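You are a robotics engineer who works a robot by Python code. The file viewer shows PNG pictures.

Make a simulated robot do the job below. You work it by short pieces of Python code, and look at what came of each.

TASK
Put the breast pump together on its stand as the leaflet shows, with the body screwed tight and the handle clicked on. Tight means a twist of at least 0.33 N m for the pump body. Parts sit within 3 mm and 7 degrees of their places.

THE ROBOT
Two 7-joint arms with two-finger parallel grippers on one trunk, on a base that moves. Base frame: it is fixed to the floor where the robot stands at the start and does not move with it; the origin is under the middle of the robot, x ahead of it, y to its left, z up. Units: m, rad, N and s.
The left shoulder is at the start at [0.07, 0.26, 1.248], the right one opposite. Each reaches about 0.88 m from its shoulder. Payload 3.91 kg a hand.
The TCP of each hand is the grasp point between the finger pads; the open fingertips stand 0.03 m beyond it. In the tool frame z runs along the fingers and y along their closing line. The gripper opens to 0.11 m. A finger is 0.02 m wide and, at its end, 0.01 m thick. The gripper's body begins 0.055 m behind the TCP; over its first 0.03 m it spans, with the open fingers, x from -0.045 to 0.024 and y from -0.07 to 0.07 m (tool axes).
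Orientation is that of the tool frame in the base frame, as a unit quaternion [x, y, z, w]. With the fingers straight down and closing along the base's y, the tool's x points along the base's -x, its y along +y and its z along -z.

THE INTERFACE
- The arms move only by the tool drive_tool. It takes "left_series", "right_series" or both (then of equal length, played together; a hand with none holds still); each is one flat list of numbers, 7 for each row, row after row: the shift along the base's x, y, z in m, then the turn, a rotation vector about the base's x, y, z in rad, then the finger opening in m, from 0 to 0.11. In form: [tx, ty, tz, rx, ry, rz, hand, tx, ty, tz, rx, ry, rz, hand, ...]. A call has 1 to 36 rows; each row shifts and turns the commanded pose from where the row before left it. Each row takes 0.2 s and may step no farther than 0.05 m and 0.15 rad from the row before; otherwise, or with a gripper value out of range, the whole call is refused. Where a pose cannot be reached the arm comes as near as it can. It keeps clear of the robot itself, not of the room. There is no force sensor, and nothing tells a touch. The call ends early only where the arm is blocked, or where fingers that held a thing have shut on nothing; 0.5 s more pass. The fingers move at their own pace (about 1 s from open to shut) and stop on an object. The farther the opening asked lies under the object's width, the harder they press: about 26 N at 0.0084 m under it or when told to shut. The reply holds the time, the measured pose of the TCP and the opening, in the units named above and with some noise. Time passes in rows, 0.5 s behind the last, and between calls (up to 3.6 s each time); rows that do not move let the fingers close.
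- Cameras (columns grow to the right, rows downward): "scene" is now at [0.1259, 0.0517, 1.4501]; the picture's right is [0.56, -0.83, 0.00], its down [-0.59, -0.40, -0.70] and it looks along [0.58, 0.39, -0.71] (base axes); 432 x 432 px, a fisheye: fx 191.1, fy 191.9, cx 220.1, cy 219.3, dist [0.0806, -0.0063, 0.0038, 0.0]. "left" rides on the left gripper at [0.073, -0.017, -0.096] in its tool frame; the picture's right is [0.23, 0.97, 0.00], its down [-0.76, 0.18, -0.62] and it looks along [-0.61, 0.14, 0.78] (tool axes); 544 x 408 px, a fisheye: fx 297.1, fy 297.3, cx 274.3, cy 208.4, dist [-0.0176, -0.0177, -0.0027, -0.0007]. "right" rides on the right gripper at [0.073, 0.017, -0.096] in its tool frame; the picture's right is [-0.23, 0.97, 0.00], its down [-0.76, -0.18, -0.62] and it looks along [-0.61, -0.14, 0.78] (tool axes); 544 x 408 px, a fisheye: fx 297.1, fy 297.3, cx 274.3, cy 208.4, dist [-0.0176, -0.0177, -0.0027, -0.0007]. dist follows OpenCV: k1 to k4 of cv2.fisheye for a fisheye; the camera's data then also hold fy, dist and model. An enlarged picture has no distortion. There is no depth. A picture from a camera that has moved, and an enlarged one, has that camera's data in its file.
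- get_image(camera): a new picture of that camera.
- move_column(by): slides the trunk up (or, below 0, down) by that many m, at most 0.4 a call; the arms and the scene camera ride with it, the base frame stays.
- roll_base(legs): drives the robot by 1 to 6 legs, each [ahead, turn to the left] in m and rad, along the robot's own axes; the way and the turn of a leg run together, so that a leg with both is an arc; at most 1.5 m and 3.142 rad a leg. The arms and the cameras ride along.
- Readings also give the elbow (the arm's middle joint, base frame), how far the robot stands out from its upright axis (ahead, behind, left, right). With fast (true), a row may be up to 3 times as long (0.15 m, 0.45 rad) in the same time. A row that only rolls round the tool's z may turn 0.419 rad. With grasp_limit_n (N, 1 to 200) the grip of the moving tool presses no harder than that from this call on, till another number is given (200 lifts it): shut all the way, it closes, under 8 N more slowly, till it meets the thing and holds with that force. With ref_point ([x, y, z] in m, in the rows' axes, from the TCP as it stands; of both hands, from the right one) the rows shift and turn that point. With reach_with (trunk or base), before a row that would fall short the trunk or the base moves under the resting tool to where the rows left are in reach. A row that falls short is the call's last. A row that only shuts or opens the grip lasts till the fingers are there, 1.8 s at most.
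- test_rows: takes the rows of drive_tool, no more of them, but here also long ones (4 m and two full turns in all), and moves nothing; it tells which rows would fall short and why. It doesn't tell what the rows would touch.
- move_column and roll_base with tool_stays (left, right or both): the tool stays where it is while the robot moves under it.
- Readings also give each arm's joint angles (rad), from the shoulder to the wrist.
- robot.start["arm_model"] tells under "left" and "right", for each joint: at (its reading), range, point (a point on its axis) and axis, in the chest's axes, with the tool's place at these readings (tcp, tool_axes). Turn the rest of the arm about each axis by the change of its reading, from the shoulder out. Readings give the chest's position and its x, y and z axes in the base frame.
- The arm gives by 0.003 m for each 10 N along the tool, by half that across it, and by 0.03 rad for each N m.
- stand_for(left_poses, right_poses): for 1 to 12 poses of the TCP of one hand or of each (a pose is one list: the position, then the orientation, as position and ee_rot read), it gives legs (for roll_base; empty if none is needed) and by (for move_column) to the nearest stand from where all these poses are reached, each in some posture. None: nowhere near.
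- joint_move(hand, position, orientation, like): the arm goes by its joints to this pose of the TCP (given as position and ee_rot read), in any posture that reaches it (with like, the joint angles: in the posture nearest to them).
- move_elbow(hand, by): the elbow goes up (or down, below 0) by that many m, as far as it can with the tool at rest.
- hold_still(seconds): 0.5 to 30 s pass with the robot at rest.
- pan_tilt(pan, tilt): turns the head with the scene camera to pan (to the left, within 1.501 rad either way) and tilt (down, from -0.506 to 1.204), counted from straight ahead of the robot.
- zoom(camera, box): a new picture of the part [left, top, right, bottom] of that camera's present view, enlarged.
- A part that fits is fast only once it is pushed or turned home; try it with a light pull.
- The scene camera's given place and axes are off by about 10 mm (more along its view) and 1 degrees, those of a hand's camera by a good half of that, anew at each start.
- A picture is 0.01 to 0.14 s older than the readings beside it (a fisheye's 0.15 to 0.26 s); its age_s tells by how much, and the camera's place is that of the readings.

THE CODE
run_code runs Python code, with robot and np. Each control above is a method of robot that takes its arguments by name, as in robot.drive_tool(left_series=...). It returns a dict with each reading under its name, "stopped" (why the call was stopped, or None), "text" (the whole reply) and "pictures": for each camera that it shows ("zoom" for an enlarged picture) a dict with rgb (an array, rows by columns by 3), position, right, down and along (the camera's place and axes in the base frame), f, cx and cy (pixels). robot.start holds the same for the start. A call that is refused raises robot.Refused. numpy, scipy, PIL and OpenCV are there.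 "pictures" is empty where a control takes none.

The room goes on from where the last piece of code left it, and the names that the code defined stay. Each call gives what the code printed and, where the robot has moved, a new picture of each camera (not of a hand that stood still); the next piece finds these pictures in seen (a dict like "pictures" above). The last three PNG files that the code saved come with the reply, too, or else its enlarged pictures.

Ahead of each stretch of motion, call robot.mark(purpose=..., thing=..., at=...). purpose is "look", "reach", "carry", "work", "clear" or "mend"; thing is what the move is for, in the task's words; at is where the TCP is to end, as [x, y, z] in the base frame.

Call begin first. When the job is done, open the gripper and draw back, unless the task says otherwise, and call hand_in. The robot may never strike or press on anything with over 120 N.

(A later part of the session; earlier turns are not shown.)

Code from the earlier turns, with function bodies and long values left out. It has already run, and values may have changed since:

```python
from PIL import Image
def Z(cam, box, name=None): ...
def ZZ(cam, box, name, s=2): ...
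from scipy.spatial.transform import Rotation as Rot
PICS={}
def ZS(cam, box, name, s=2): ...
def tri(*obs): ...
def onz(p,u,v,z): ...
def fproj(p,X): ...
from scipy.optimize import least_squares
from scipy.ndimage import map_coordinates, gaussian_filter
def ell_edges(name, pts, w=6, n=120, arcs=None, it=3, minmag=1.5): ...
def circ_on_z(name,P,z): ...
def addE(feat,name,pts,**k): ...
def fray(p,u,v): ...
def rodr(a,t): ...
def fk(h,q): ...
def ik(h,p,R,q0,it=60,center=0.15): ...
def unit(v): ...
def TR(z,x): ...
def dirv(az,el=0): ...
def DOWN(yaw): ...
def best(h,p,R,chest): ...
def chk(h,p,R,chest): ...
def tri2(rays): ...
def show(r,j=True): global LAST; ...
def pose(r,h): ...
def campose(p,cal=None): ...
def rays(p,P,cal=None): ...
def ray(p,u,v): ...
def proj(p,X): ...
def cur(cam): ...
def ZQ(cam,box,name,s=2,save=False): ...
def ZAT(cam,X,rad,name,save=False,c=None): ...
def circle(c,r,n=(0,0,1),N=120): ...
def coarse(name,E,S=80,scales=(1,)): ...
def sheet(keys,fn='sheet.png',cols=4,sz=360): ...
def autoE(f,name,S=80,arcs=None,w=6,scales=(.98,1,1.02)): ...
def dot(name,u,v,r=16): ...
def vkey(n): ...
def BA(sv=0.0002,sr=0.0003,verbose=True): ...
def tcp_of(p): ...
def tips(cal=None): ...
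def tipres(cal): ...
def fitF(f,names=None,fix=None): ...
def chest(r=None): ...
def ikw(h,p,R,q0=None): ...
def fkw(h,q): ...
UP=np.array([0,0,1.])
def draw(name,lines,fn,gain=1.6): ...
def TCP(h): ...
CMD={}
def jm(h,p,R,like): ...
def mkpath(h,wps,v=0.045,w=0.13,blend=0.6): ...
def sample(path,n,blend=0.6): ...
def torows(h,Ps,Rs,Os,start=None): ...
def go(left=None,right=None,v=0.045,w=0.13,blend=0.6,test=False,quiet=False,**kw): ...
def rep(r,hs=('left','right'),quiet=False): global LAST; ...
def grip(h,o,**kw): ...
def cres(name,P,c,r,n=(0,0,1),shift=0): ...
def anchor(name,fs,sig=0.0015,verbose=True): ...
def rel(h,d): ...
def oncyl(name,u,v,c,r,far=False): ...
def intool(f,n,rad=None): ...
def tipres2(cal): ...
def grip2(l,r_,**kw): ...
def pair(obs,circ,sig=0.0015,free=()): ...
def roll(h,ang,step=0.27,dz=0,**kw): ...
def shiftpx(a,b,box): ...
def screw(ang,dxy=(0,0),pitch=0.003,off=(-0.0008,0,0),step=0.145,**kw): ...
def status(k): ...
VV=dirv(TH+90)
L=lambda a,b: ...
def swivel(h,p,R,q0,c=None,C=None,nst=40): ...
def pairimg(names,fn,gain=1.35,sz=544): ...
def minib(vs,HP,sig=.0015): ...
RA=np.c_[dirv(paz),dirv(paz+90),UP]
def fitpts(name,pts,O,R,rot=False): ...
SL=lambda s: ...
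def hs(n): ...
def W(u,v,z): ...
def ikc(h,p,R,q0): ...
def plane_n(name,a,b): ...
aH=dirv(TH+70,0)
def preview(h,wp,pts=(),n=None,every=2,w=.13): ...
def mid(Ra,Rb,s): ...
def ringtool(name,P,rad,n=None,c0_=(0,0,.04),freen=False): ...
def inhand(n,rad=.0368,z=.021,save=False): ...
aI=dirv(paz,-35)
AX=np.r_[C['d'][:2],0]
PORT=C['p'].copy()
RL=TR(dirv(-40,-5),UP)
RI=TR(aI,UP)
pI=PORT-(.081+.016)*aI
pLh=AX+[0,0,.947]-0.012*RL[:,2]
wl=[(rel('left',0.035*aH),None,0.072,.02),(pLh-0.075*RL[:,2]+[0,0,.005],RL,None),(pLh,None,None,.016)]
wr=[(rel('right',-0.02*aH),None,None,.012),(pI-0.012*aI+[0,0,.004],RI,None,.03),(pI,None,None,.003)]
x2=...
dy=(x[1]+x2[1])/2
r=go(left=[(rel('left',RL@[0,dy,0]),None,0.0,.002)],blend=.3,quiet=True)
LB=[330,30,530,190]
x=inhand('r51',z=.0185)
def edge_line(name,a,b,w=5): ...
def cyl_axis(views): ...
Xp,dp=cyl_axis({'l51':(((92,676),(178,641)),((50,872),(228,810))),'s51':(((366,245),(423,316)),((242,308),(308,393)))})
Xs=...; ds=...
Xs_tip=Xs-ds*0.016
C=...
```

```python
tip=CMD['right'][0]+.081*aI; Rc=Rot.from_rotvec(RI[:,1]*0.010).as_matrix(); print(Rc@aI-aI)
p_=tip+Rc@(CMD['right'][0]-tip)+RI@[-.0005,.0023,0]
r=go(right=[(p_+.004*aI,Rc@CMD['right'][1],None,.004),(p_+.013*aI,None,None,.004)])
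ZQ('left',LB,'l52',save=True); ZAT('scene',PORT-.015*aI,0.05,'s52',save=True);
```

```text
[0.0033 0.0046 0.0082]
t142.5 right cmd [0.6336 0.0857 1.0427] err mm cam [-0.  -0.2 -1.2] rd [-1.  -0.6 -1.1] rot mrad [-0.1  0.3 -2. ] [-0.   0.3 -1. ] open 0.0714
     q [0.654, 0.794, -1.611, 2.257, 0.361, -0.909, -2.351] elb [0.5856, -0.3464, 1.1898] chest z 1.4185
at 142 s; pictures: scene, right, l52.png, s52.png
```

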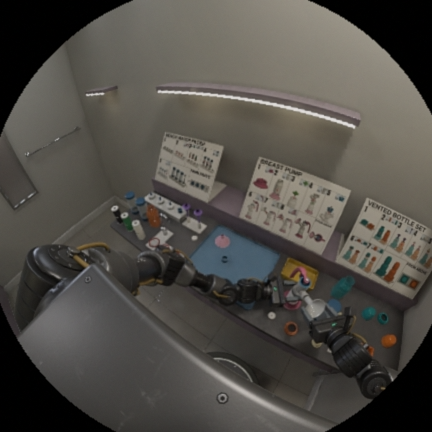

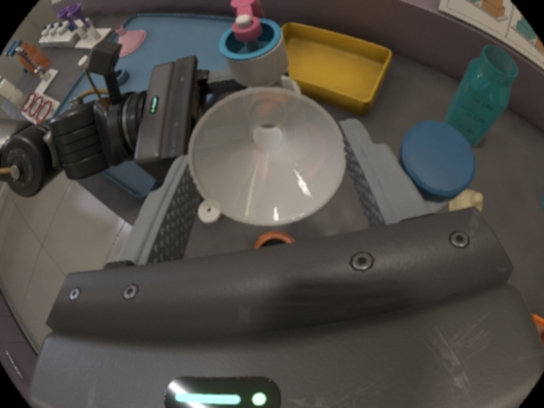

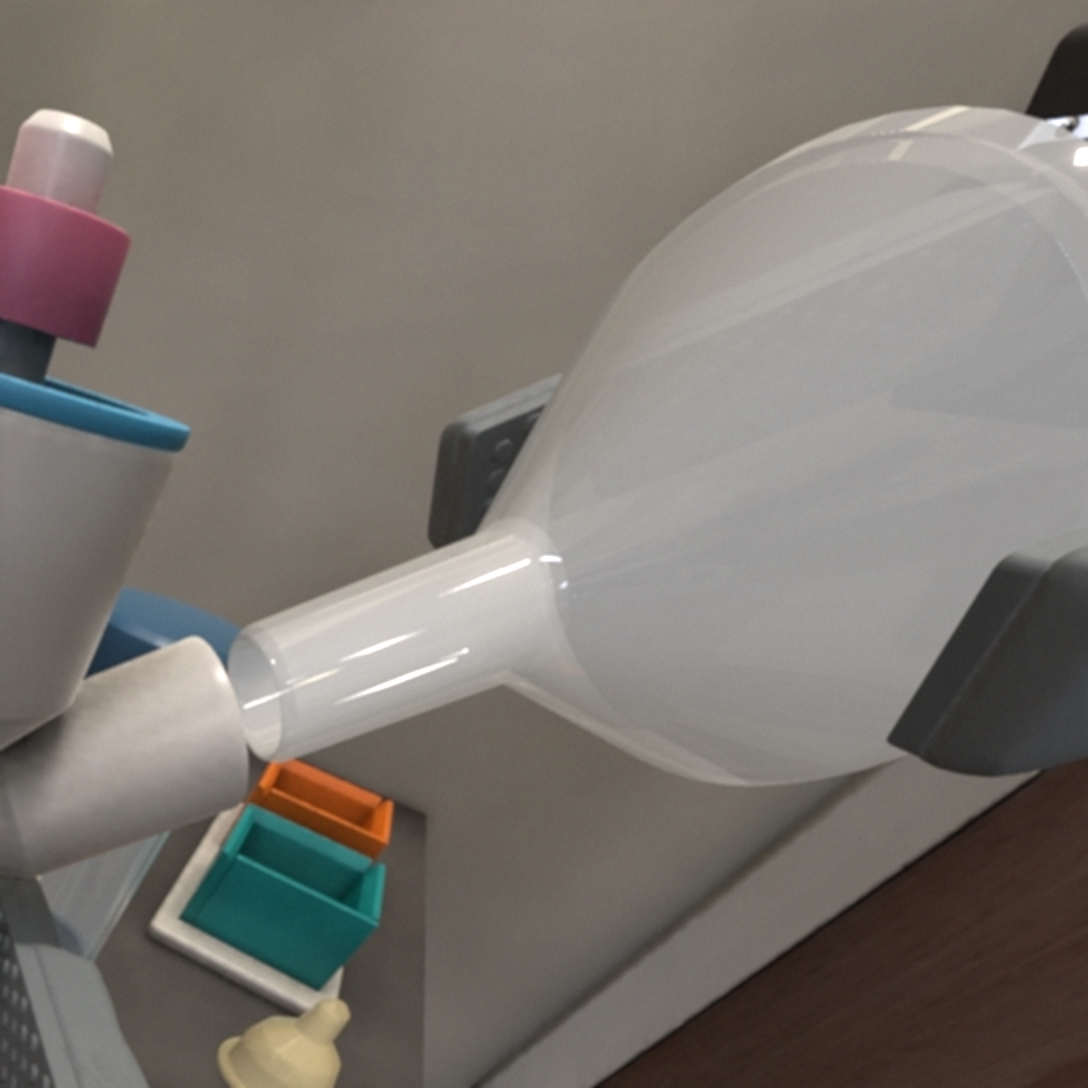

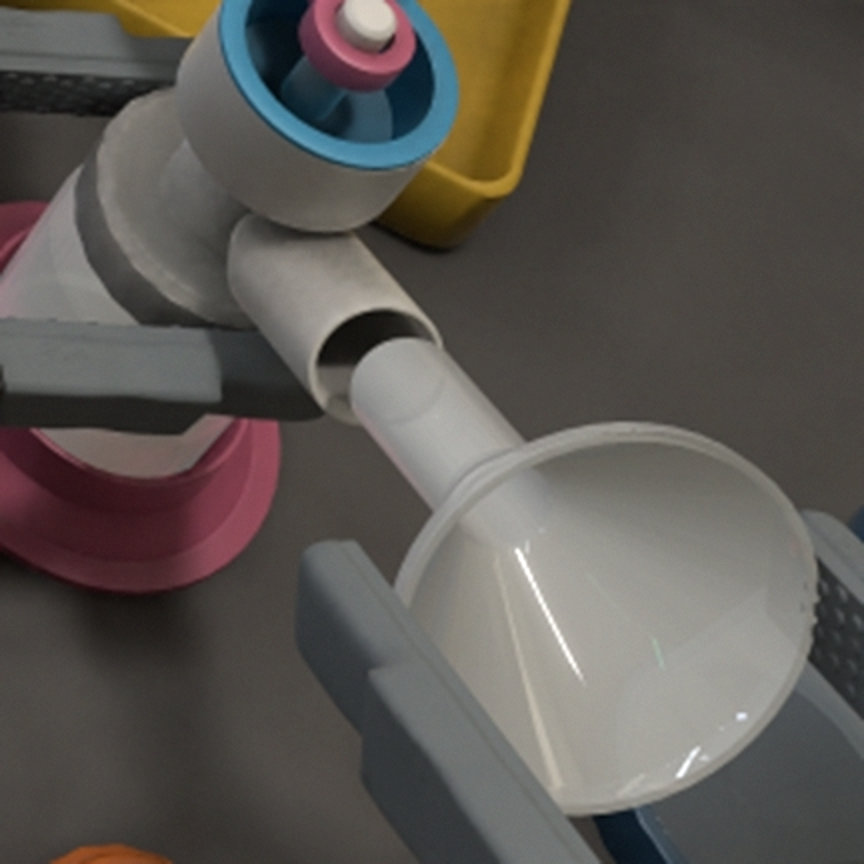

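```python
Xp,dp=cyl_axis({'l52':(((92,676),(178,641)),((50,872),(228,810))),'s52':(((366,245),(423,316)),((242,308),(308,393)))})
Xs,ds=cyl_axis({'l52':(((275,615),(470,537)),((300,756),(495,688))),'s52':(((447,356),(520,437)),((362,425),(430,508)))})
d=RI.T@(Xp-Xs); print(d*1000); assert np.abs(d).max()<.004
p_=CMD['right'][0]+RI@[d[0],d[1],0]; aJ=dirv(54.9,-34.5)
r=go(right=[(p_+.004*aJ,None,None,.003),(p_+.022*aJ,None,None,.004)]); rep(r,['left'],True)
ZQ('left',LB,'l53'); ZAT('scene',PORT-.015*aI,0.05,'s53'); pairimg(['l53','s53'],'a.png',sz=700); inhand('r53',z=.0185);
```

```text
dir az 54.7 el -34.3 radii [np.float64(13.04), np.float64(13.03)]
dir az 55.0 el -34.7 radii [np.float64(10.21), np.float64(10.23)]
[-1.1029 -0.7197 -0.    ]
t144.3 right cmd [0.6431 0.1004 1.0293] err mm cam [-0.7  1.  -2.7] rd [-0.9 -0.4 -1.7] rot mrad [ 2.8 -1.5 -1.7] [ 1.1 -0.1  2.2] open 0.0714
     q [0.66, 0.752, -1.607, 2.182, 0.34, -0.881, -2.325] elb [0.5896, -0.3282, 1.1831] chest z 1.4185
t144.3 left cmd [0.6888 0.1883 0.948 ] err mm cam [ 1.1  1.6 -1.3] rd [0.8 1.5 0.6] rot mrad [ 0.7 -9.4 -2.2] [  0.5 -10.6  -1.7] open 0.0502
r53 ring in tool mm [ 0.25 -0.12 18.67] tilt deg [ 0.4 -0.5] rms 0.06
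r53 ring in tool mm [ 0.22 -0.22 18.85] tilt deg [ 0. -0.] rms 0.09
at 144 s; pictures: scene, right, a.png
```

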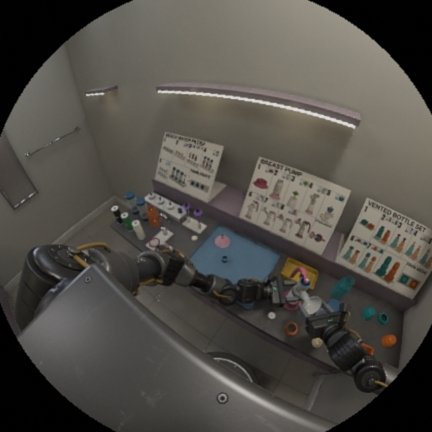

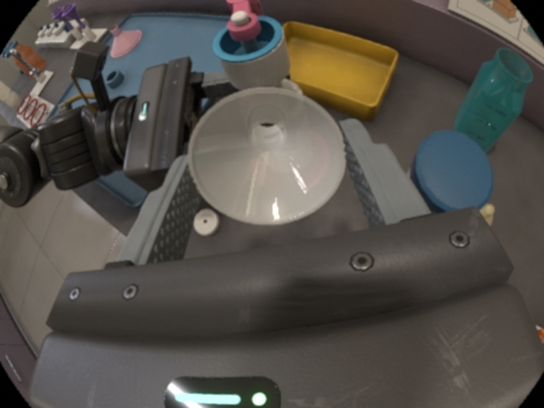

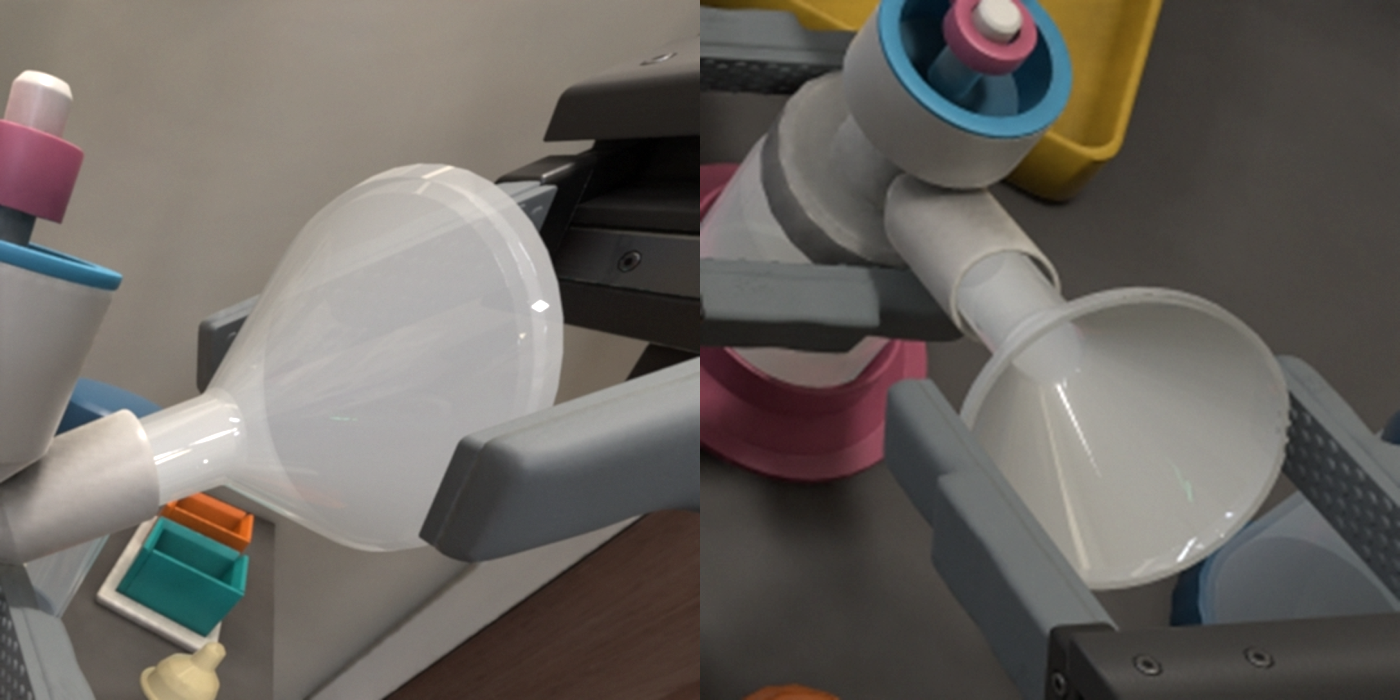

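```python
Pm=np.array([(382,930),(415,840),(500,802),(600,838),(652,945),(620,1045),(540,1087),(425,1045)],float)
cm=least_squares(lambda c:cres('r42',Pm,c,.013,aI)*1000,PORT,x_scale=.001).x
Pb=np.array([(565,866),(591,920),(585,975),(540,1025),(490,1038)],float)
s=least_squares(lambda x:cres('r42',Pb,cm+x[0]*aI,x[1],aI)*1000,[.02,.0105],x_scale=.001); print('bore depth, radius',s.x,np.sqrt((s.fun**2).mean()))
def onplane(name,u,v,X,n):
    o,d=ray(name,u,v); return o+d*((X-o)@n)/(d@n)
LB2=[365,60,485,180]
ZQ('left',LB2,'m53',save=True)
Image.fromarray(np.clip(PICS['r42']['rgb'][780:,360:680]*2.2,0,255).astype(np.uint8)).resize((640,616)).save('b.png')
a=onplane('l52',200,637,Xp,RA[:,1]); b=onplane('l52',478,533,Xp,RA[:,1]); c=onplane('l52',242,630,Xp,RA[:,1]); print('stem len',(c-b)@aI,'gap',(a-c)@aI)
```

```text
bore depth, radius [0.0034 0.0083] 0.6785669998842035
stem len 0.02930483858210053 gap 0.005550734723246098
at 144 s; pictures: m53.png, b.png
```

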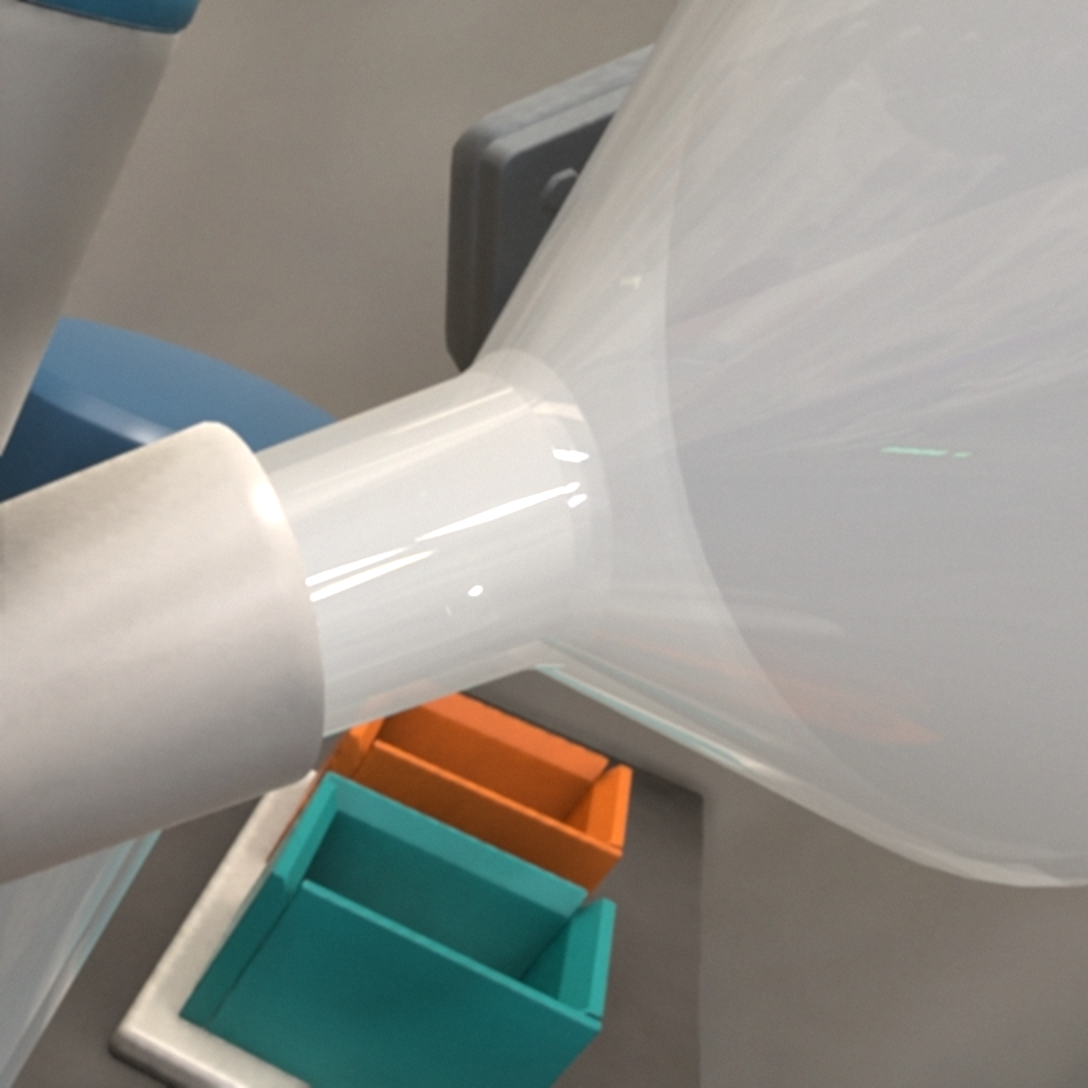

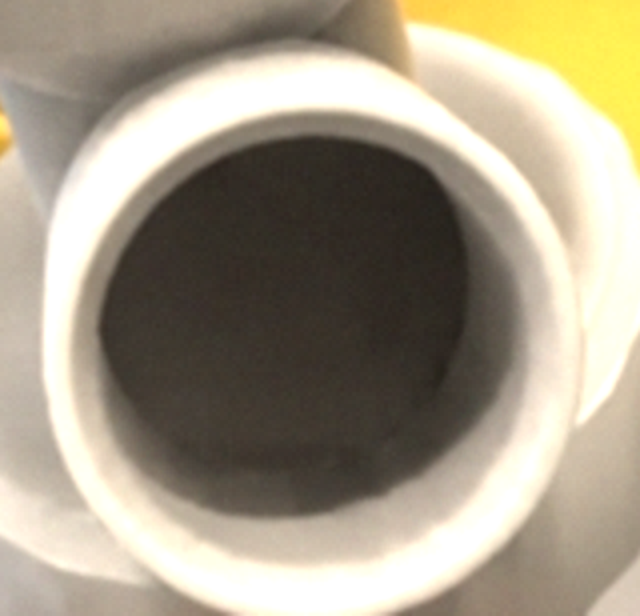

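```python
Pb=np.array([(130,445),(190,500),(280,518),(380,495),(470,430),(515,340),(505,250)],float)/2+[360,780]
s=least_squares(lambda x:cres('r42',Pb,cm+x[0]*aI,x[1],aI)*1000,[.02,.0105],x_scale=.001); print('bore depth, radius',s.x,np.sqrt((s.fun**2).mean()))
def exposed(n):
    ZQ('left',LB2,n); a,ca=shiftpx('m53',n,[130,390,235,470]); b,cb=shiftpx('m53',n,[445,125,560,260])
    A=onplane(n,*(np.array([215,422])+a),Xp,RA[:,1]); print(n,'port shift',a,ca,'finger shift',b,cb)
A=onplane('m53',218,422,Xp,RA[:,1]); B=onplane('m53',467,371,Xp,RA[:,1]); A2=onplane('m53',305,779,Xp,RA[:,1]); B2=onplane('m53',535,668,Xp,RA[:,1]); print('exposed',(A-B)@aI,(A2-B2)@aI)
robot.mark(purpose='work',thing='shield',at=rel('right',.008*aJ).tolist())
r=go(right=[(rel('right',.012*aJ),None,None,.003)]); rep(r,['left'],True)
exposed('m54'); inhand('r54',z=.0185); pairimg(['m53','m54'],'a.png',1.0)
```

```text
bore depth, radius [0.0111 0.0109] 0.19352415757911562
exposed 0.015558310773301257 0.01666647270604998
t145.6 right cmd [0.6488 0.1085 1.0226] err mm cam [-2.1 -1.5 -0.4] rd [-2.6 -3.9  0.2] rot mrad [ 3.3  0.7 -1.2] [-0.   0.3 -1. ] open 0.0714
     q [0.672, 0.735, -1.606, 2.15, 0.316, -0.871, -2.295] elb [0.5925, -0.3247, 1.1822] chest z 1.42
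t145.6 left cmd [0.6888 0.1883 0.948 ] err mm cam [ 1.3  1.9 -1.4] rd [1.  1.7 0.6] rot mrad [-0.5 -6.9 -0.6] [ 0.6 -6.2  0.3] open 0.0502
m54 port shift [0 0] 0.99 finger shift [-112   49] 0.58
r54 ring in tool mm [ 0.25 -0.11 18.68] tilt deg [ 0.7 -0.4] rms 0.06
r54 ring in tool mm [ 0.18 -0.24 19.  ] tilt deg [ 0. -0.] rms 0.11
at 146 s; pictures: scene, right, a.png
```

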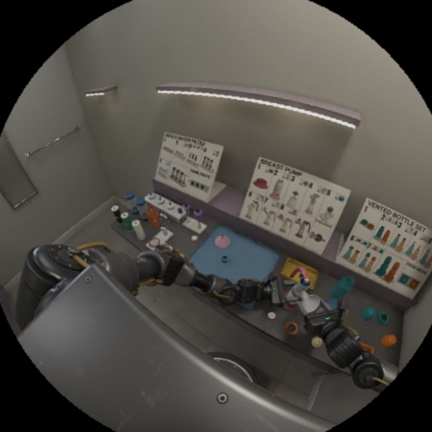

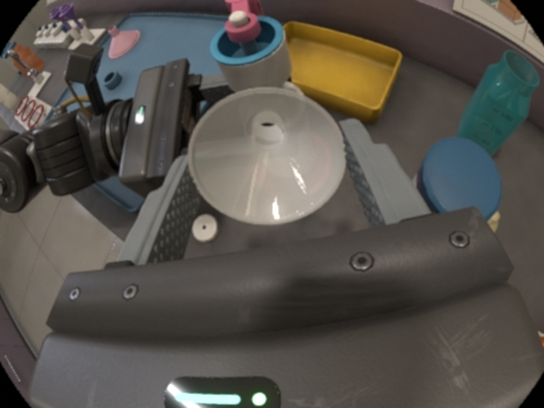

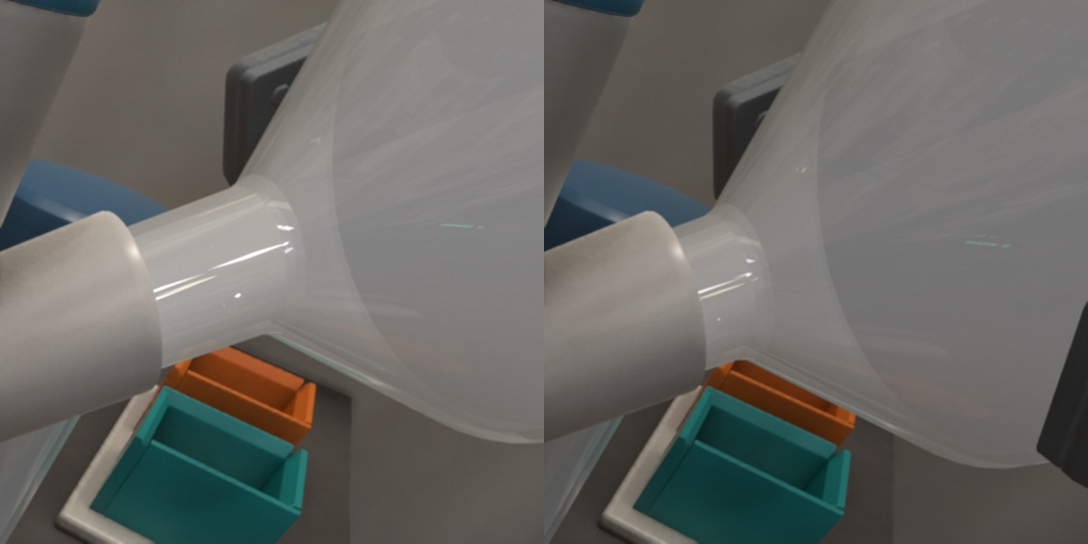

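```python
def exposed(n):
    ZQ('left',LB2,n); a,ca=shiftpx('m54',n,[130,390,235,470]); b,cb=shiftpx('m54',n,[330,165,450,300]); print(n,'port shift',a,ca,'finger shift',b,cb,'(13 px/mm)')
r=go(right=[(rel('right',.005*aJ),None,None,.0025)],blend=.3); rep(r,['left'],True)
exposed('m55'); inhand('r55',z=.0185); pairimg(['m54','m55'],'a.png',1.0)
```

```text
t146.4 right cmd [0.6512 0.1119 1.0197] err mm cam [-2.1 -3.2  2.9] rd [-4.4 -3.5  2.9] rot mrad [5.1 2.2 0.7] [6.7 0.8 0.3] open 0.0714
     q [0.675, 0.731, -1.604, 2.142, 0.305, -0.864, -2.285] elb [0.5938, -0.3194, 1.1852] chest z 1.419
t146.4 left cmd [0.6888 0.1883 0.948 ] err mm cam [1.  3.2 0.3] rd [ 1.7  3.1 -0.3] rot mrad [ 1.5 -6.9  6.6] [-1.  -7.2  4.8] open 0.0502
m55 port shift [0 0] 0.98 finger shift [-8  6] 0.94 (13 px/mm)
r55 ring in tool mm [ 0.25 -0.11 18.67] tilt deg [ 0.7 -0.4] rms 0.06
r55 ring in tool mm [ 0.18 -0.23 19.  ] tilt deg [ 0. -0.] rms 0.11
at 146 s; pictures: scene, a.png
```

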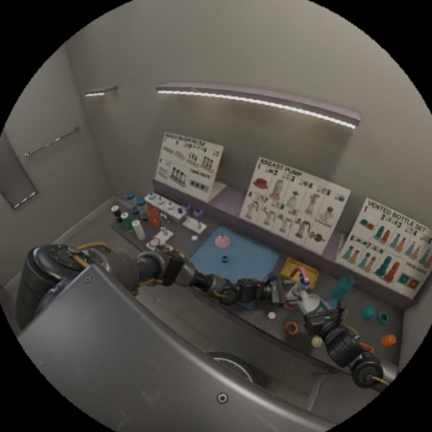

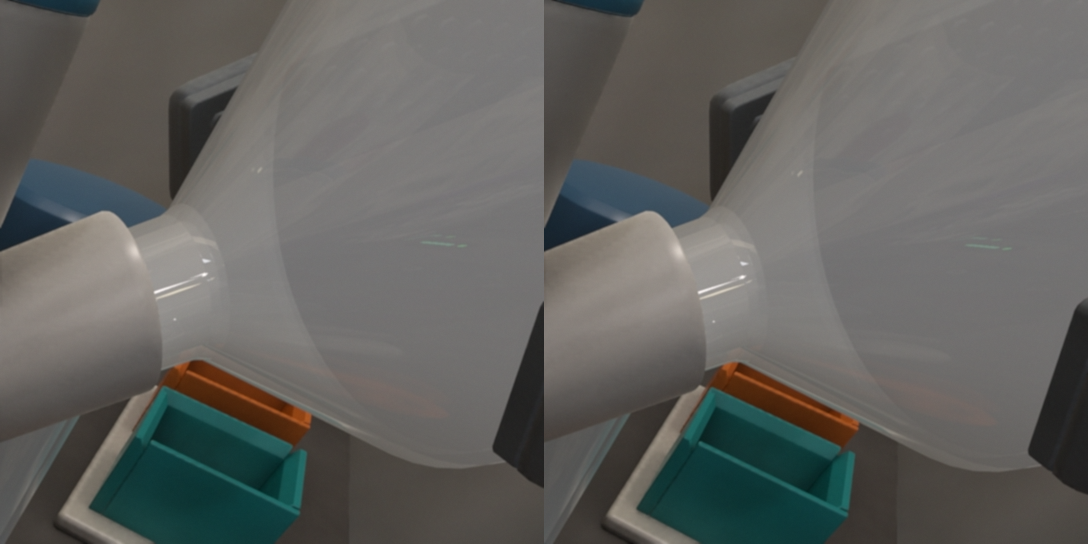

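```python
r=go(right=[(rel('right',.003*aJ),None,None,.0025)],blend=.3,quiet=True); rep(r,['left'],True)
exposed('m56'); inhand('r56',z=.0185)
b,_=shiftpx('m55','m56',[325,170,445,305]); print(b)
if abs(b[0])<=3:
    r=go(right=[(rel('right',-.014*aJ),None,None,.004)],quiet=True); rep(r,['left'],True)
    exposed('m57'); inhand('r57',z=.0185); pairimg(['m56','m57'],'a.png',1.0)
```

```text
t147.1 right cmd [0.6526 0.1139 1.018 ] err mm cam [-4.5 -4.4  2. ] rd [-3.9 -4.1  2.6] rot mrad [ 6.1 -2.5 -0. ] [ 6.  -1.6 -0.9] open 0.0715
t147.1 left cmd [0.6888 0.1883 0.948 ] err mm cam [ 3.9  3.5 -1.4] rd [ 2.2  4.5 -1. ] rot mrad [ 1.7 -7.4  8.2] [ 0.9 -6.5  9.2] open 0.0502
m56 port shift [0 0] 0.92 finger shift [-9  9] 0.93 (13 px/mm)
r56 ring in tool mm [ 0.39 -0.1  18.13] tilt deg [ 0.7 -0.7] rms 0.06
r56 ring in tool mm [ 0.34 -0.26 18.44] tilt deg [ 0. -0.] rms 0.13
[-2  4]
t148.6 right cmd [0.6459 0.1045 1.0259] err mm cam [-0.6 -0.1 -0.8] rd [ 0.4 -1.5 -0.6] rot mrad [-0.4  1.5  0.8] [-1.7  1.5  1. ] open 0.0715
t148.6 left cmd [0.6888 0.1883 0.948 ] err mm cam [1.9 1.4 0.1] rd [-0.   2.2  0.2] rot mrad [ 3.1 -8.  -0. ] [ 1.  -9.4  1.5] open 0.0502
m57 port shift [0 0] 0.97 finger shift [ 36 -21] 0.69 (13 px/mm)
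r57 ring in tool mm [ 1.32 -0.39 15.96] tilt deg [1.2 0.3] rms 0.05
r57 ring in tool mm [ 1.08 -0.4  16.78] tilt deg [0. 0.] rms 0.15
at 149 s; pictures: scene, right, a.png
```

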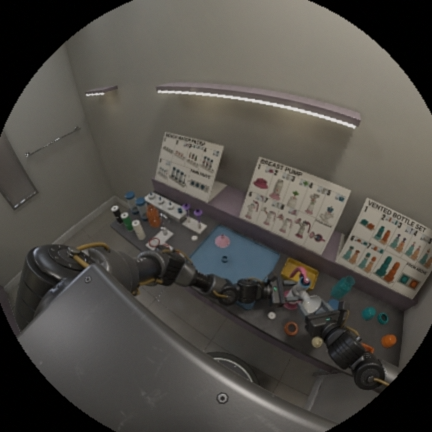

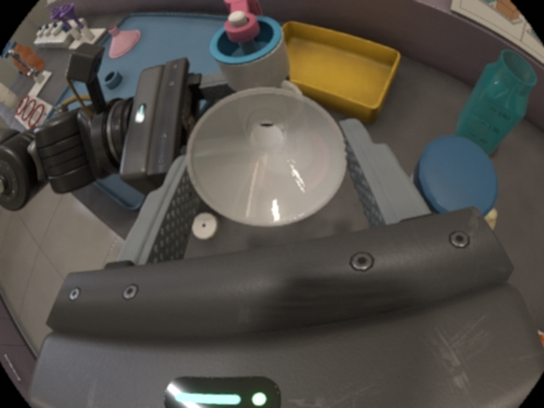

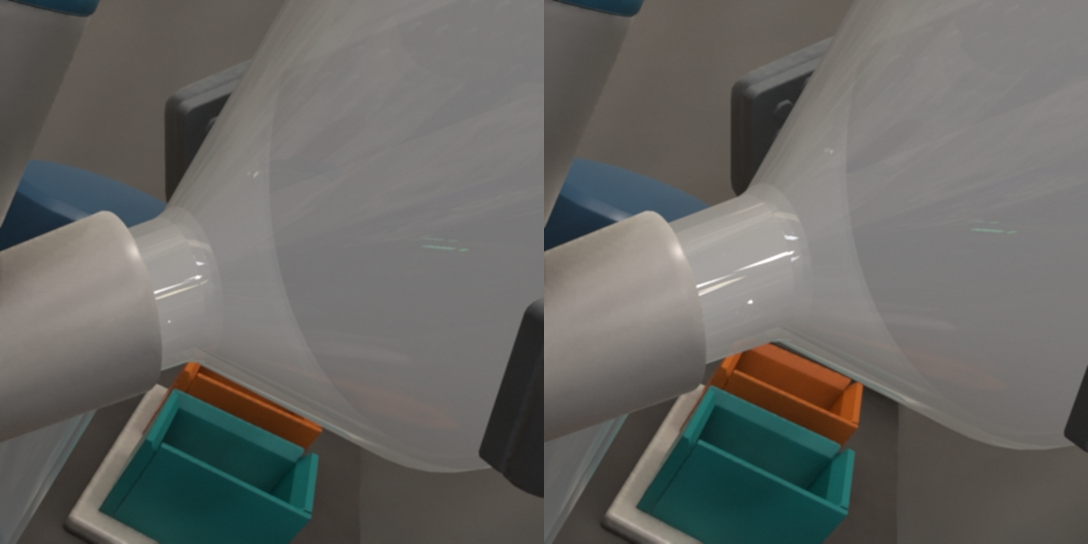

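```python
ZQ('left',[5,0,105,40],'lf1',save=True)
c=cur('scene'); ZQ('scene',[292,198,336,234],'lf2',save=True);
```

```text
at 149 s; pictures: lf1.png, lf2.png
```

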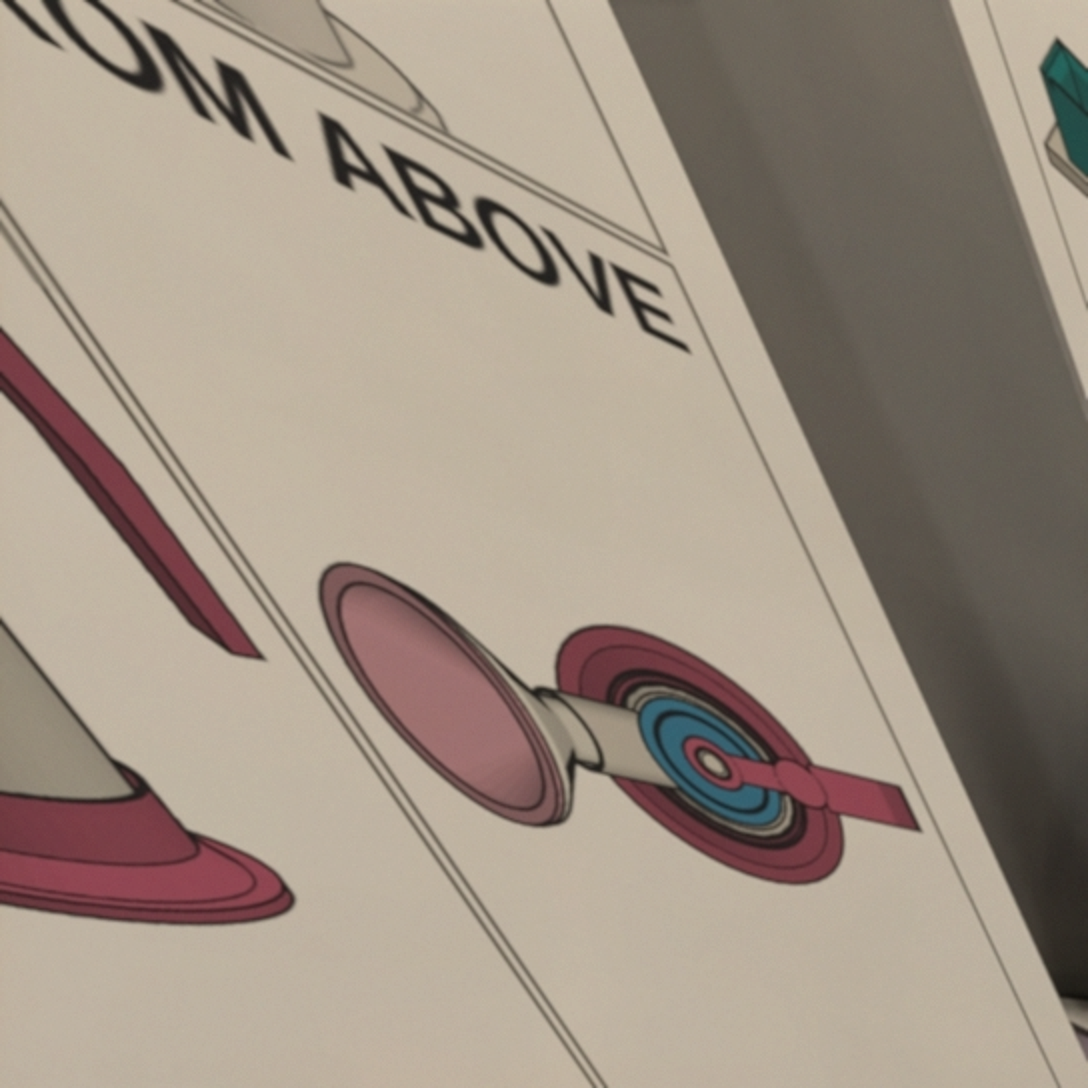

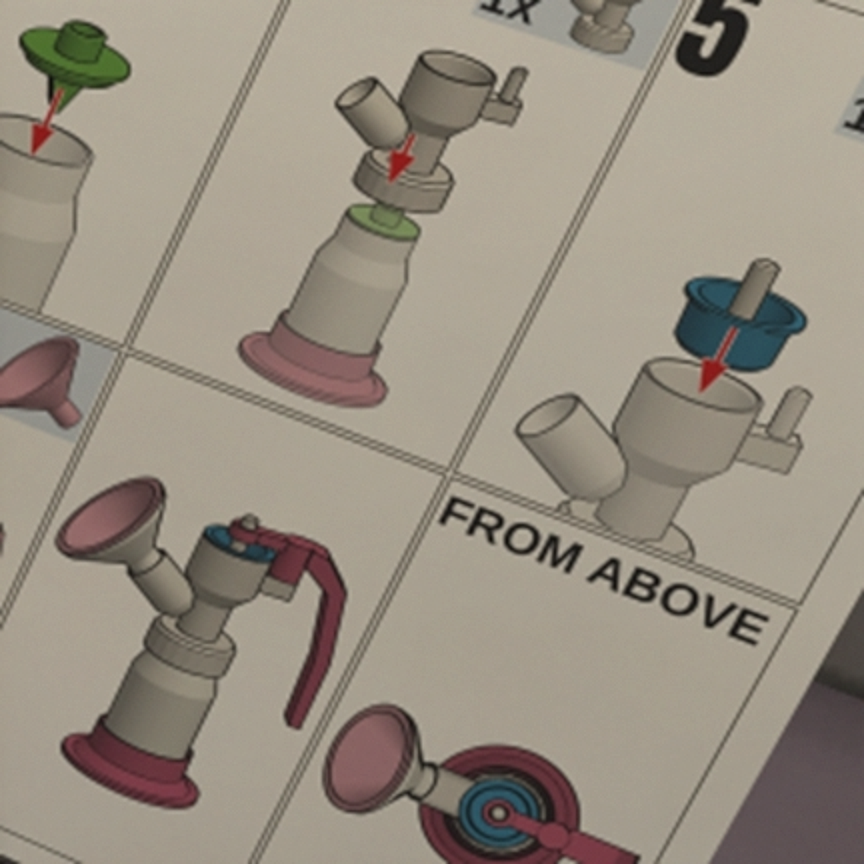

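```python
import inspect
print(CMD['right'][0], CMD['right'][2], CMD['left'][0], CMD['left'][2])
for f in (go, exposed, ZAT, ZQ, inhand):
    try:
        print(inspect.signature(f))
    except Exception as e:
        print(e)
ZQ('left',LB,'n1',True)
ZAT('scene',np.array([0.68,0.16,0.99]),0.11,'n2',True)
r=robot.get_image(camera='right')
from PIL import Image
Image.fromarray(r['pictures']['right']['rgb']).resize((1088,816)).save('n3.png')
```

```text
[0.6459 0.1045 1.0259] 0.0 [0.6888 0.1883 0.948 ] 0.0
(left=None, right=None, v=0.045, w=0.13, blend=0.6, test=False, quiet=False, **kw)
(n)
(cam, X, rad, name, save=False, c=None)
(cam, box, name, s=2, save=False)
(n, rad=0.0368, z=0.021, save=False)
at 149 s; pictures: n2.png, n3.png
```

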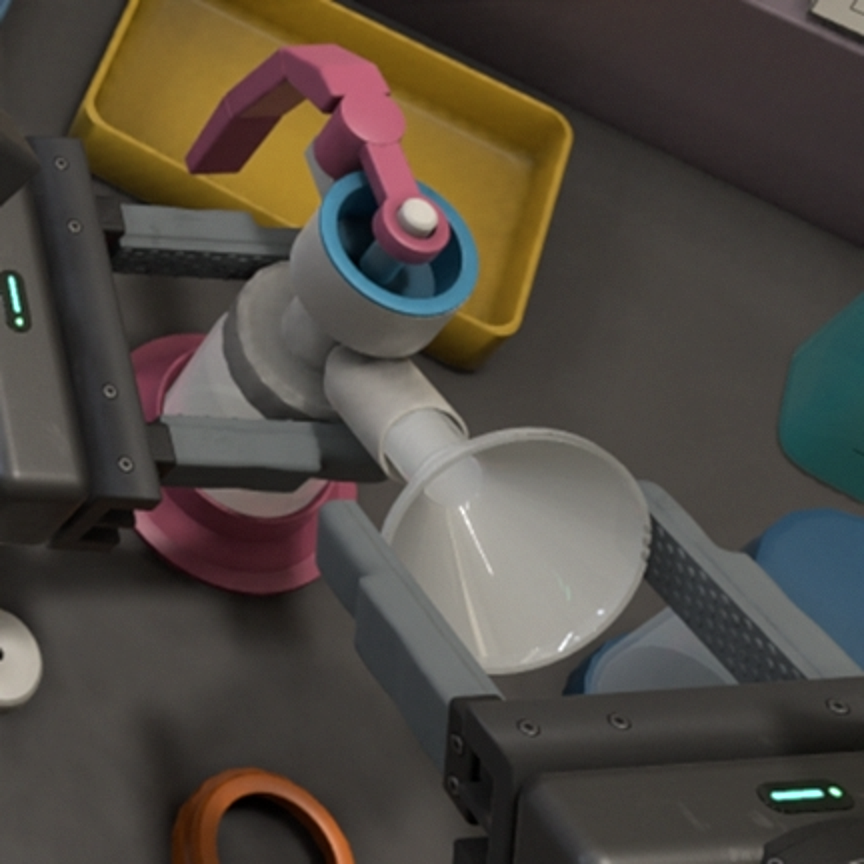

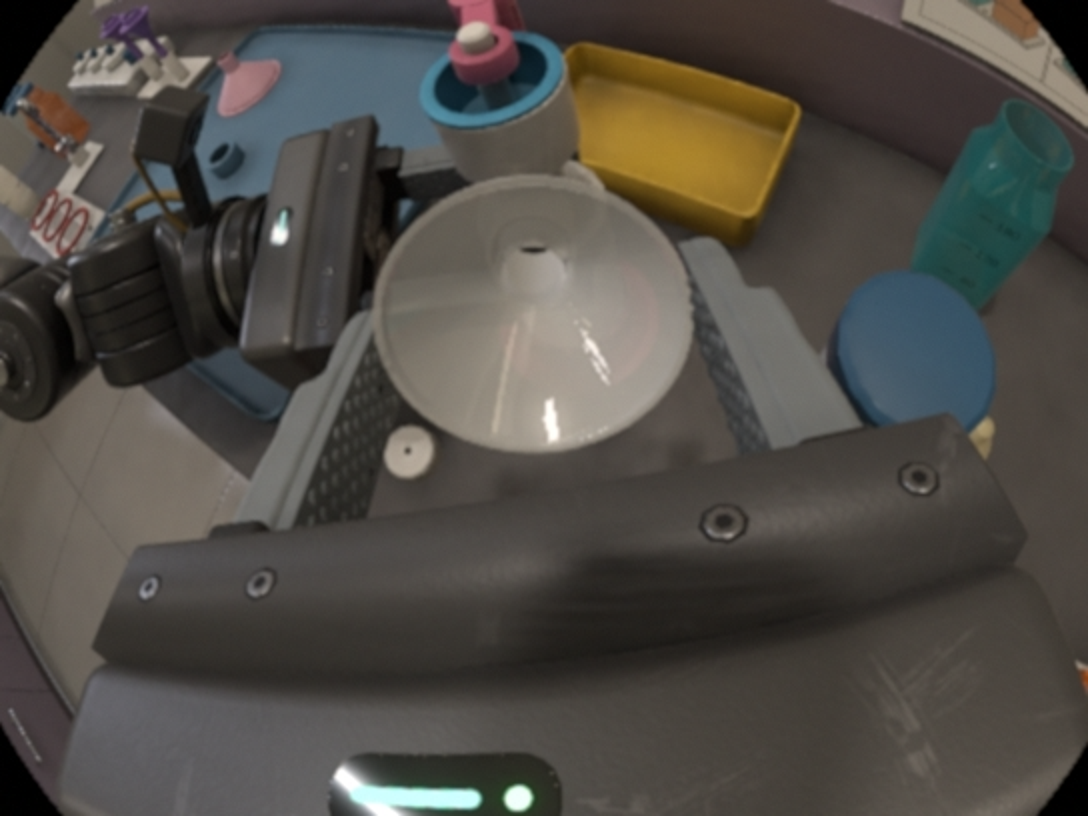

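```python
print([k for k in PICS.keys()])
for n in ('lf1','lf2'):
    Image.fromarray(PICS[n]['rgb']).save(n+'.png')
pairimg(['m55','m57'],'cmp.png')
```

```text
['L1', 'L2', 'L3', 'S1', 'S2', 'R1', 'S3', 'S4', 'L4', 'L5', 'S5', 'R2', 'R3', 'R4', 'L6', 'l1_dia_in', 'l1_sh_rim', 'l1_cu_rim', 'r1_dia_in', 'r1_sh_rim', 's1_dia_in', 's1_val_disc', 's1_cu_rim', 's1_sh_rim', 'l1_w1', 'r1_w1', 's1_w1', 'lfA', 'lfB', 'rfA', 'rfB', 'R5', 'S6', 'l1_body', 'l1_bot', 'r1_bot', 's1_bot', 'r1_han', 'l1_stand', 'tmp', 'l2_dia_in', 'l2_val_disc', 'l2_cu_rim', 'l2_bo_top', 'l2_st_top', 'r2_st_fl', 'r2_st_top', 'r2_dia_in', 's2_dia_in', 's2_val_disc', 's2_st_fl', 's2_st_top', 'l2_w1', 's2_w1', 'r2_body', 'r2_han', 'l2_body', 's2_body', 's2_han', 'l2_sh', 'l2_bot', 'r2_cu', 'l3_bot', 'l3_dia', 'r4', 'l4', 's4', 'r5', 'l5', 'r6', 'l6', 'r7', 'l7', 'l8', 'l8_dia_in', 'l8_cu_rim', 'r8', 'l9', 'r9', 's9', 'r10', 'l10', 's10', 'r11', 'l11', 'l12', 'r12', 'l12_han', 'r12_han', 'l13', 'r14', 'l14', 's14', 'l14s', 'r15', 'l15', 'bg0', 'col0', 'pin0', 'bg1', 'col1', 'pin1', 'bg2', 'col2', 'pin2', 'bg3', 'col3', 'pin3', 'bg4', 'col4', 'pin4', 'bg5', 'col5', 'pin5', 'bg6', 'col6', 'pin6', 'bg7', 'col7', 'pin7', 'bg8', 'col8', 'pin8', 'bg9', 'col9', 'pin9', 'bg10', 'col10', 'pin10', 'bg11', 'col11', 'pin11', 'bg12', 'col12', 'pin12', 'bg13', 'col13', 'pin13', 'bg14', 'col14', 'pin14', 'bg15', 'col15', 'pin15', 'bg16', 'col16', 'pin16', 'bg17', 'col17', 'pin17', 'bg18', 'col18', 'pin18', 'bg19', 'col19', 'pin19', 'sc', 'l20', 's20', 'l20_han', 'l21', 'l22', 's22', 'l23', 's23', 'd0', 'e0', 'd1', 'e1', 'd2', 'e2', 'd3', 'e3', 'd4', 'e4', 'd5', 'd6', 'l30', 's30', 'l31', 'l32', 's32', 'l33', 's33', 'l34', 's34', 'l35', 's35', 'l36', 's36', 'z36', 'l37', 's37', 'z37', 'l38', 's38', 'z38', 's40', 'l40', 'l41',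 'l41b', 'r41', 'r42', 'l43', 'l44', 'r45', 's45', 'r46', 's46', 'r47', 'r48', 's48', 's49', 'l49', 'l50', 's50', 'r50', 'l51', 's51', 'r51', 'l52', 's52', 'l53', 's53', 'r53', 'm53', 'm54', 'r54', 'm55', 'r55', 'm56', 'r56', 'm57', 'r57', 'lf1', 'lf2', 'n1', 'n2']
at 149 s; pictures: lf1.png, lf2.png, cmp.png
```

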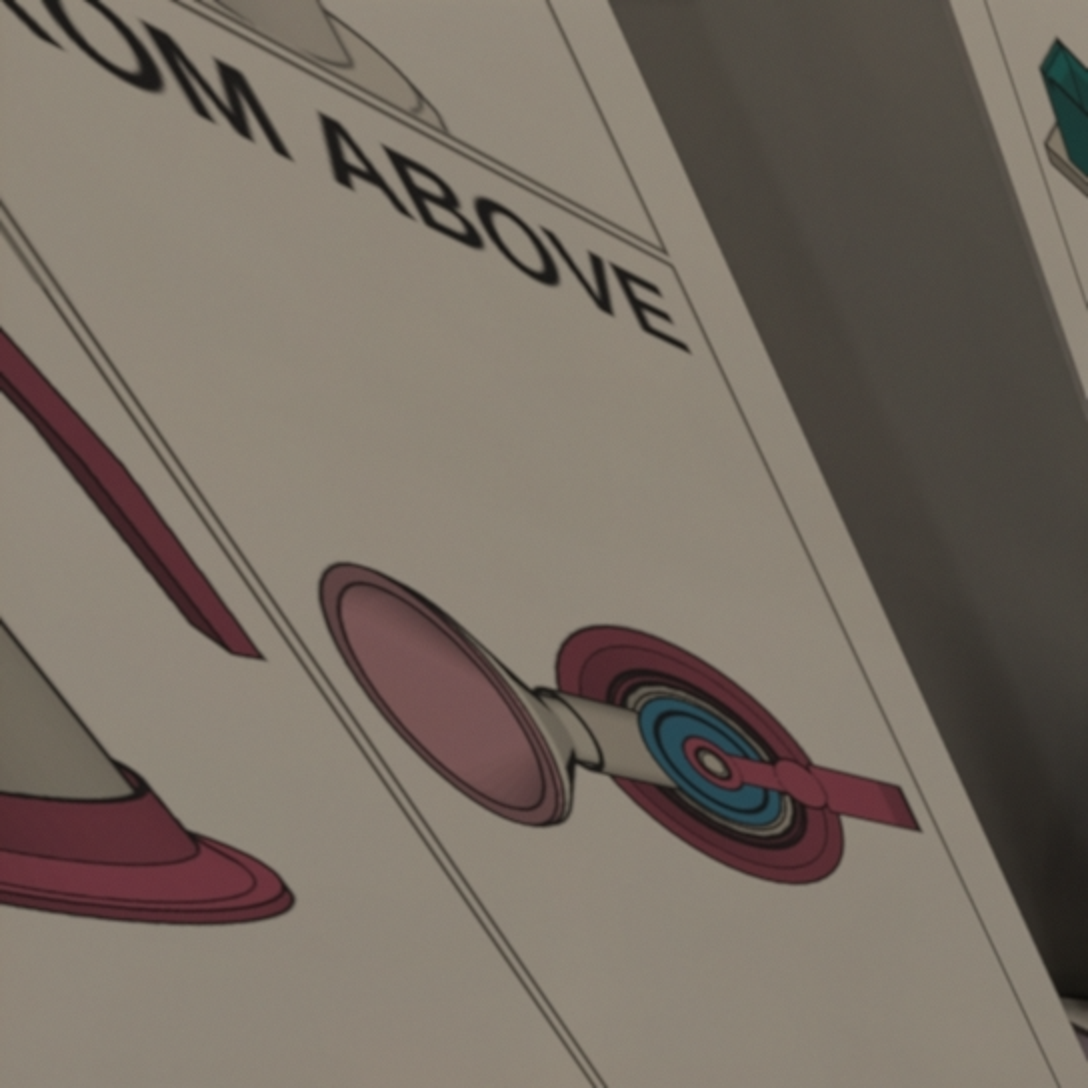

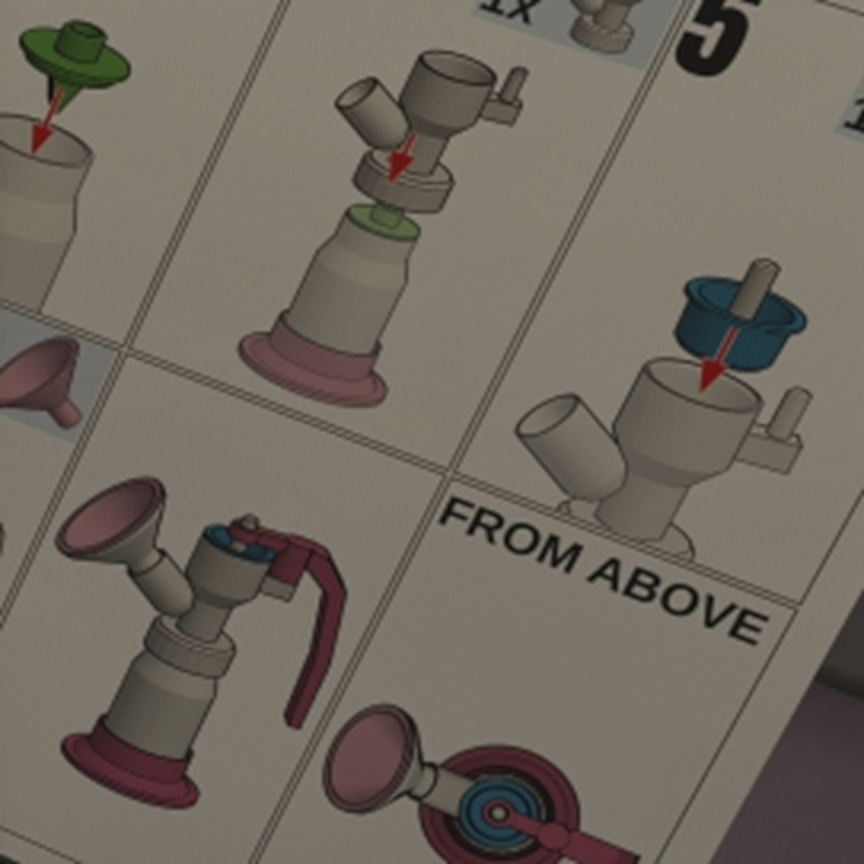

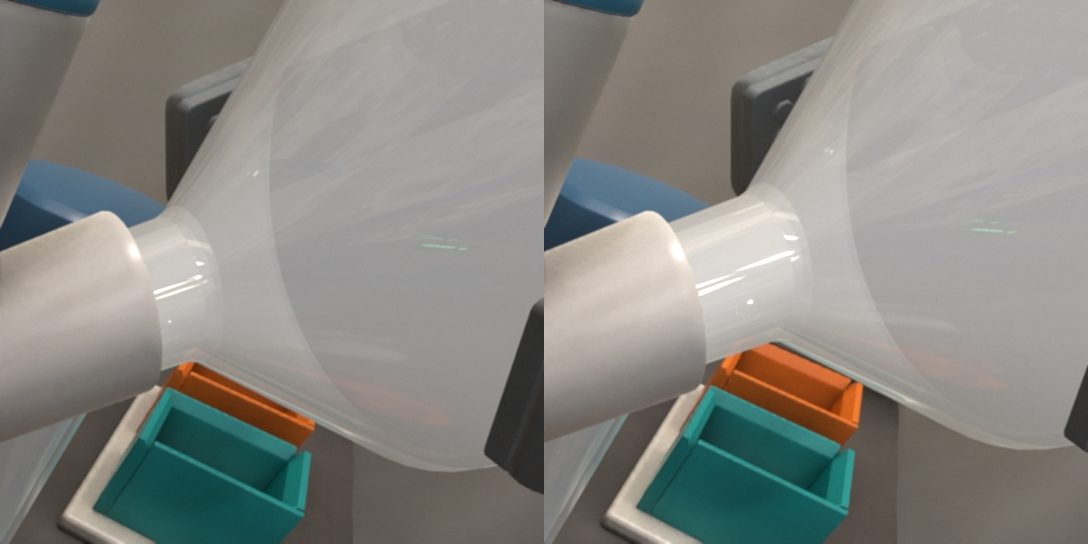

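```python
import cv2
from scipy.optimize import least_squares
P=PICS['lf1']; print({k:(v if k!='rgb' else v.shape) for k,v in P.items()})
f=P['f'];cx=P['cx'];cy=P['cy']
def rc(p): 
    p=np.atleast_2d(np.array(p,float)); return np.c_[(p[:,0]-cx)/f,(p[:,1]-cy)/f,np.ones(len(p))]
# flange outline points (hand-picked) 
fl=[(557,668),(562,645),(580,629),(610,625),(650,632),(700,652),(750,688),(790,733),(843,835),(840,862),(822,879),(795,884),(760,880),(720,864),(680,839),(640,806),(612,778)]
def rect(pts,a):
    n=np.array([np.sin(a[0])*np.cos(a[1]),np.sin(a[0])*np.sin(a[1]),np.cos(a[0])])
    e1=np.cross([0,1,0],n);e1/=np.linalg.norm(e1);e2=np.cross(n,e1)
    d=rc(pts);X=d/(d@n)[:,None]
    return np.c_[X@e1,X@e2],n,e1,e2
def cf(q):
    A=np.c_[2*q,np.ones(len(q))];s=np.linalg.lstsq(A,(q**2).sum(1),rcond=None)[0];c=s[:2];return c,np.sqrt(s[2]+c@c)
L1=[(0,200),(607,1087)];L2=[(672,266),(1087,1105)];L3=[(178,0),(672,266)]
def res(a):
    q=rect(fl,a)[0];c,r=cf(q);return (np.linalg.norm(q-c,axis=1)-r)/r
for a0 in ([1,-0.8],[1,2.3]):
    s=least_squares(res,a0);q,n,e1,e2=rect(fl,s.x);c,r_=cf(q)
    d=[np.diff(rect(L,s.x)[0],axis=0)[0] for L in (L1,[(548,0),(667,250)],L3)]
    print(s.x,np.abs(s.fun).max(),[np.degrees(np.arctan2(x[1],x[0])) for x in d])
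    k=r_/42.8/5  # 5 px per mm
    u,v=np.meshgrid(np.arange(1200)-700,np.arange(700)-350)
    hd=rect([(908,807)],s.x)[0][0]-c;hd/=np.linalg.norm(hd);hp=np.array([-hd[1],hd[0]])
    Q=c+k*(u[...,None]*hd+v[...,None]*hp)
    X=Q[...,:1]*e1+Q[...,1:]*e2+n
    im=cv2.remap(P['rgb'],(X[...,0]/X[...,2]*f+cx).astype(np.float32),(X[...,1]/X[...,2]*f+cy).astype(np.float32),cv2.INTER_CUBIC)
    Image.fromarray(np.clip(im*1.6,0,255).astype(np.uint8)).save('rect%d.png'%(a0[1]>0))
```

```text
{'position': array([0.6326, 0.2599, 1.029 ]), 'right': array([-0.6126, -0.7594,  0.2194]), 'down': array([-0.6352,  0.3077, -0.7084]), 'along': array([ 0.4705, -0.5733, -0.6708]), 'f': 783.8, 'cx': 1680.9, 'cy': 1680.9, 'age_s': 0.225, 'rgb': (1088, 1088, 3), 'cam': 'left'}
[ 1.221  -1.8935] 0.023506670249548414 [np.float64(76.20215169029746), np.float64(63.50405927140729), np.float64(-12.0262893439295)]
[0.9789 3.3409] 0.026245145536422602 [np.float64(60.02143679931591), np.float64(58.30069467851153), np.float64(-27.781928084799457)]
at 149 s; pictures: rect0.png, rect1.png
```

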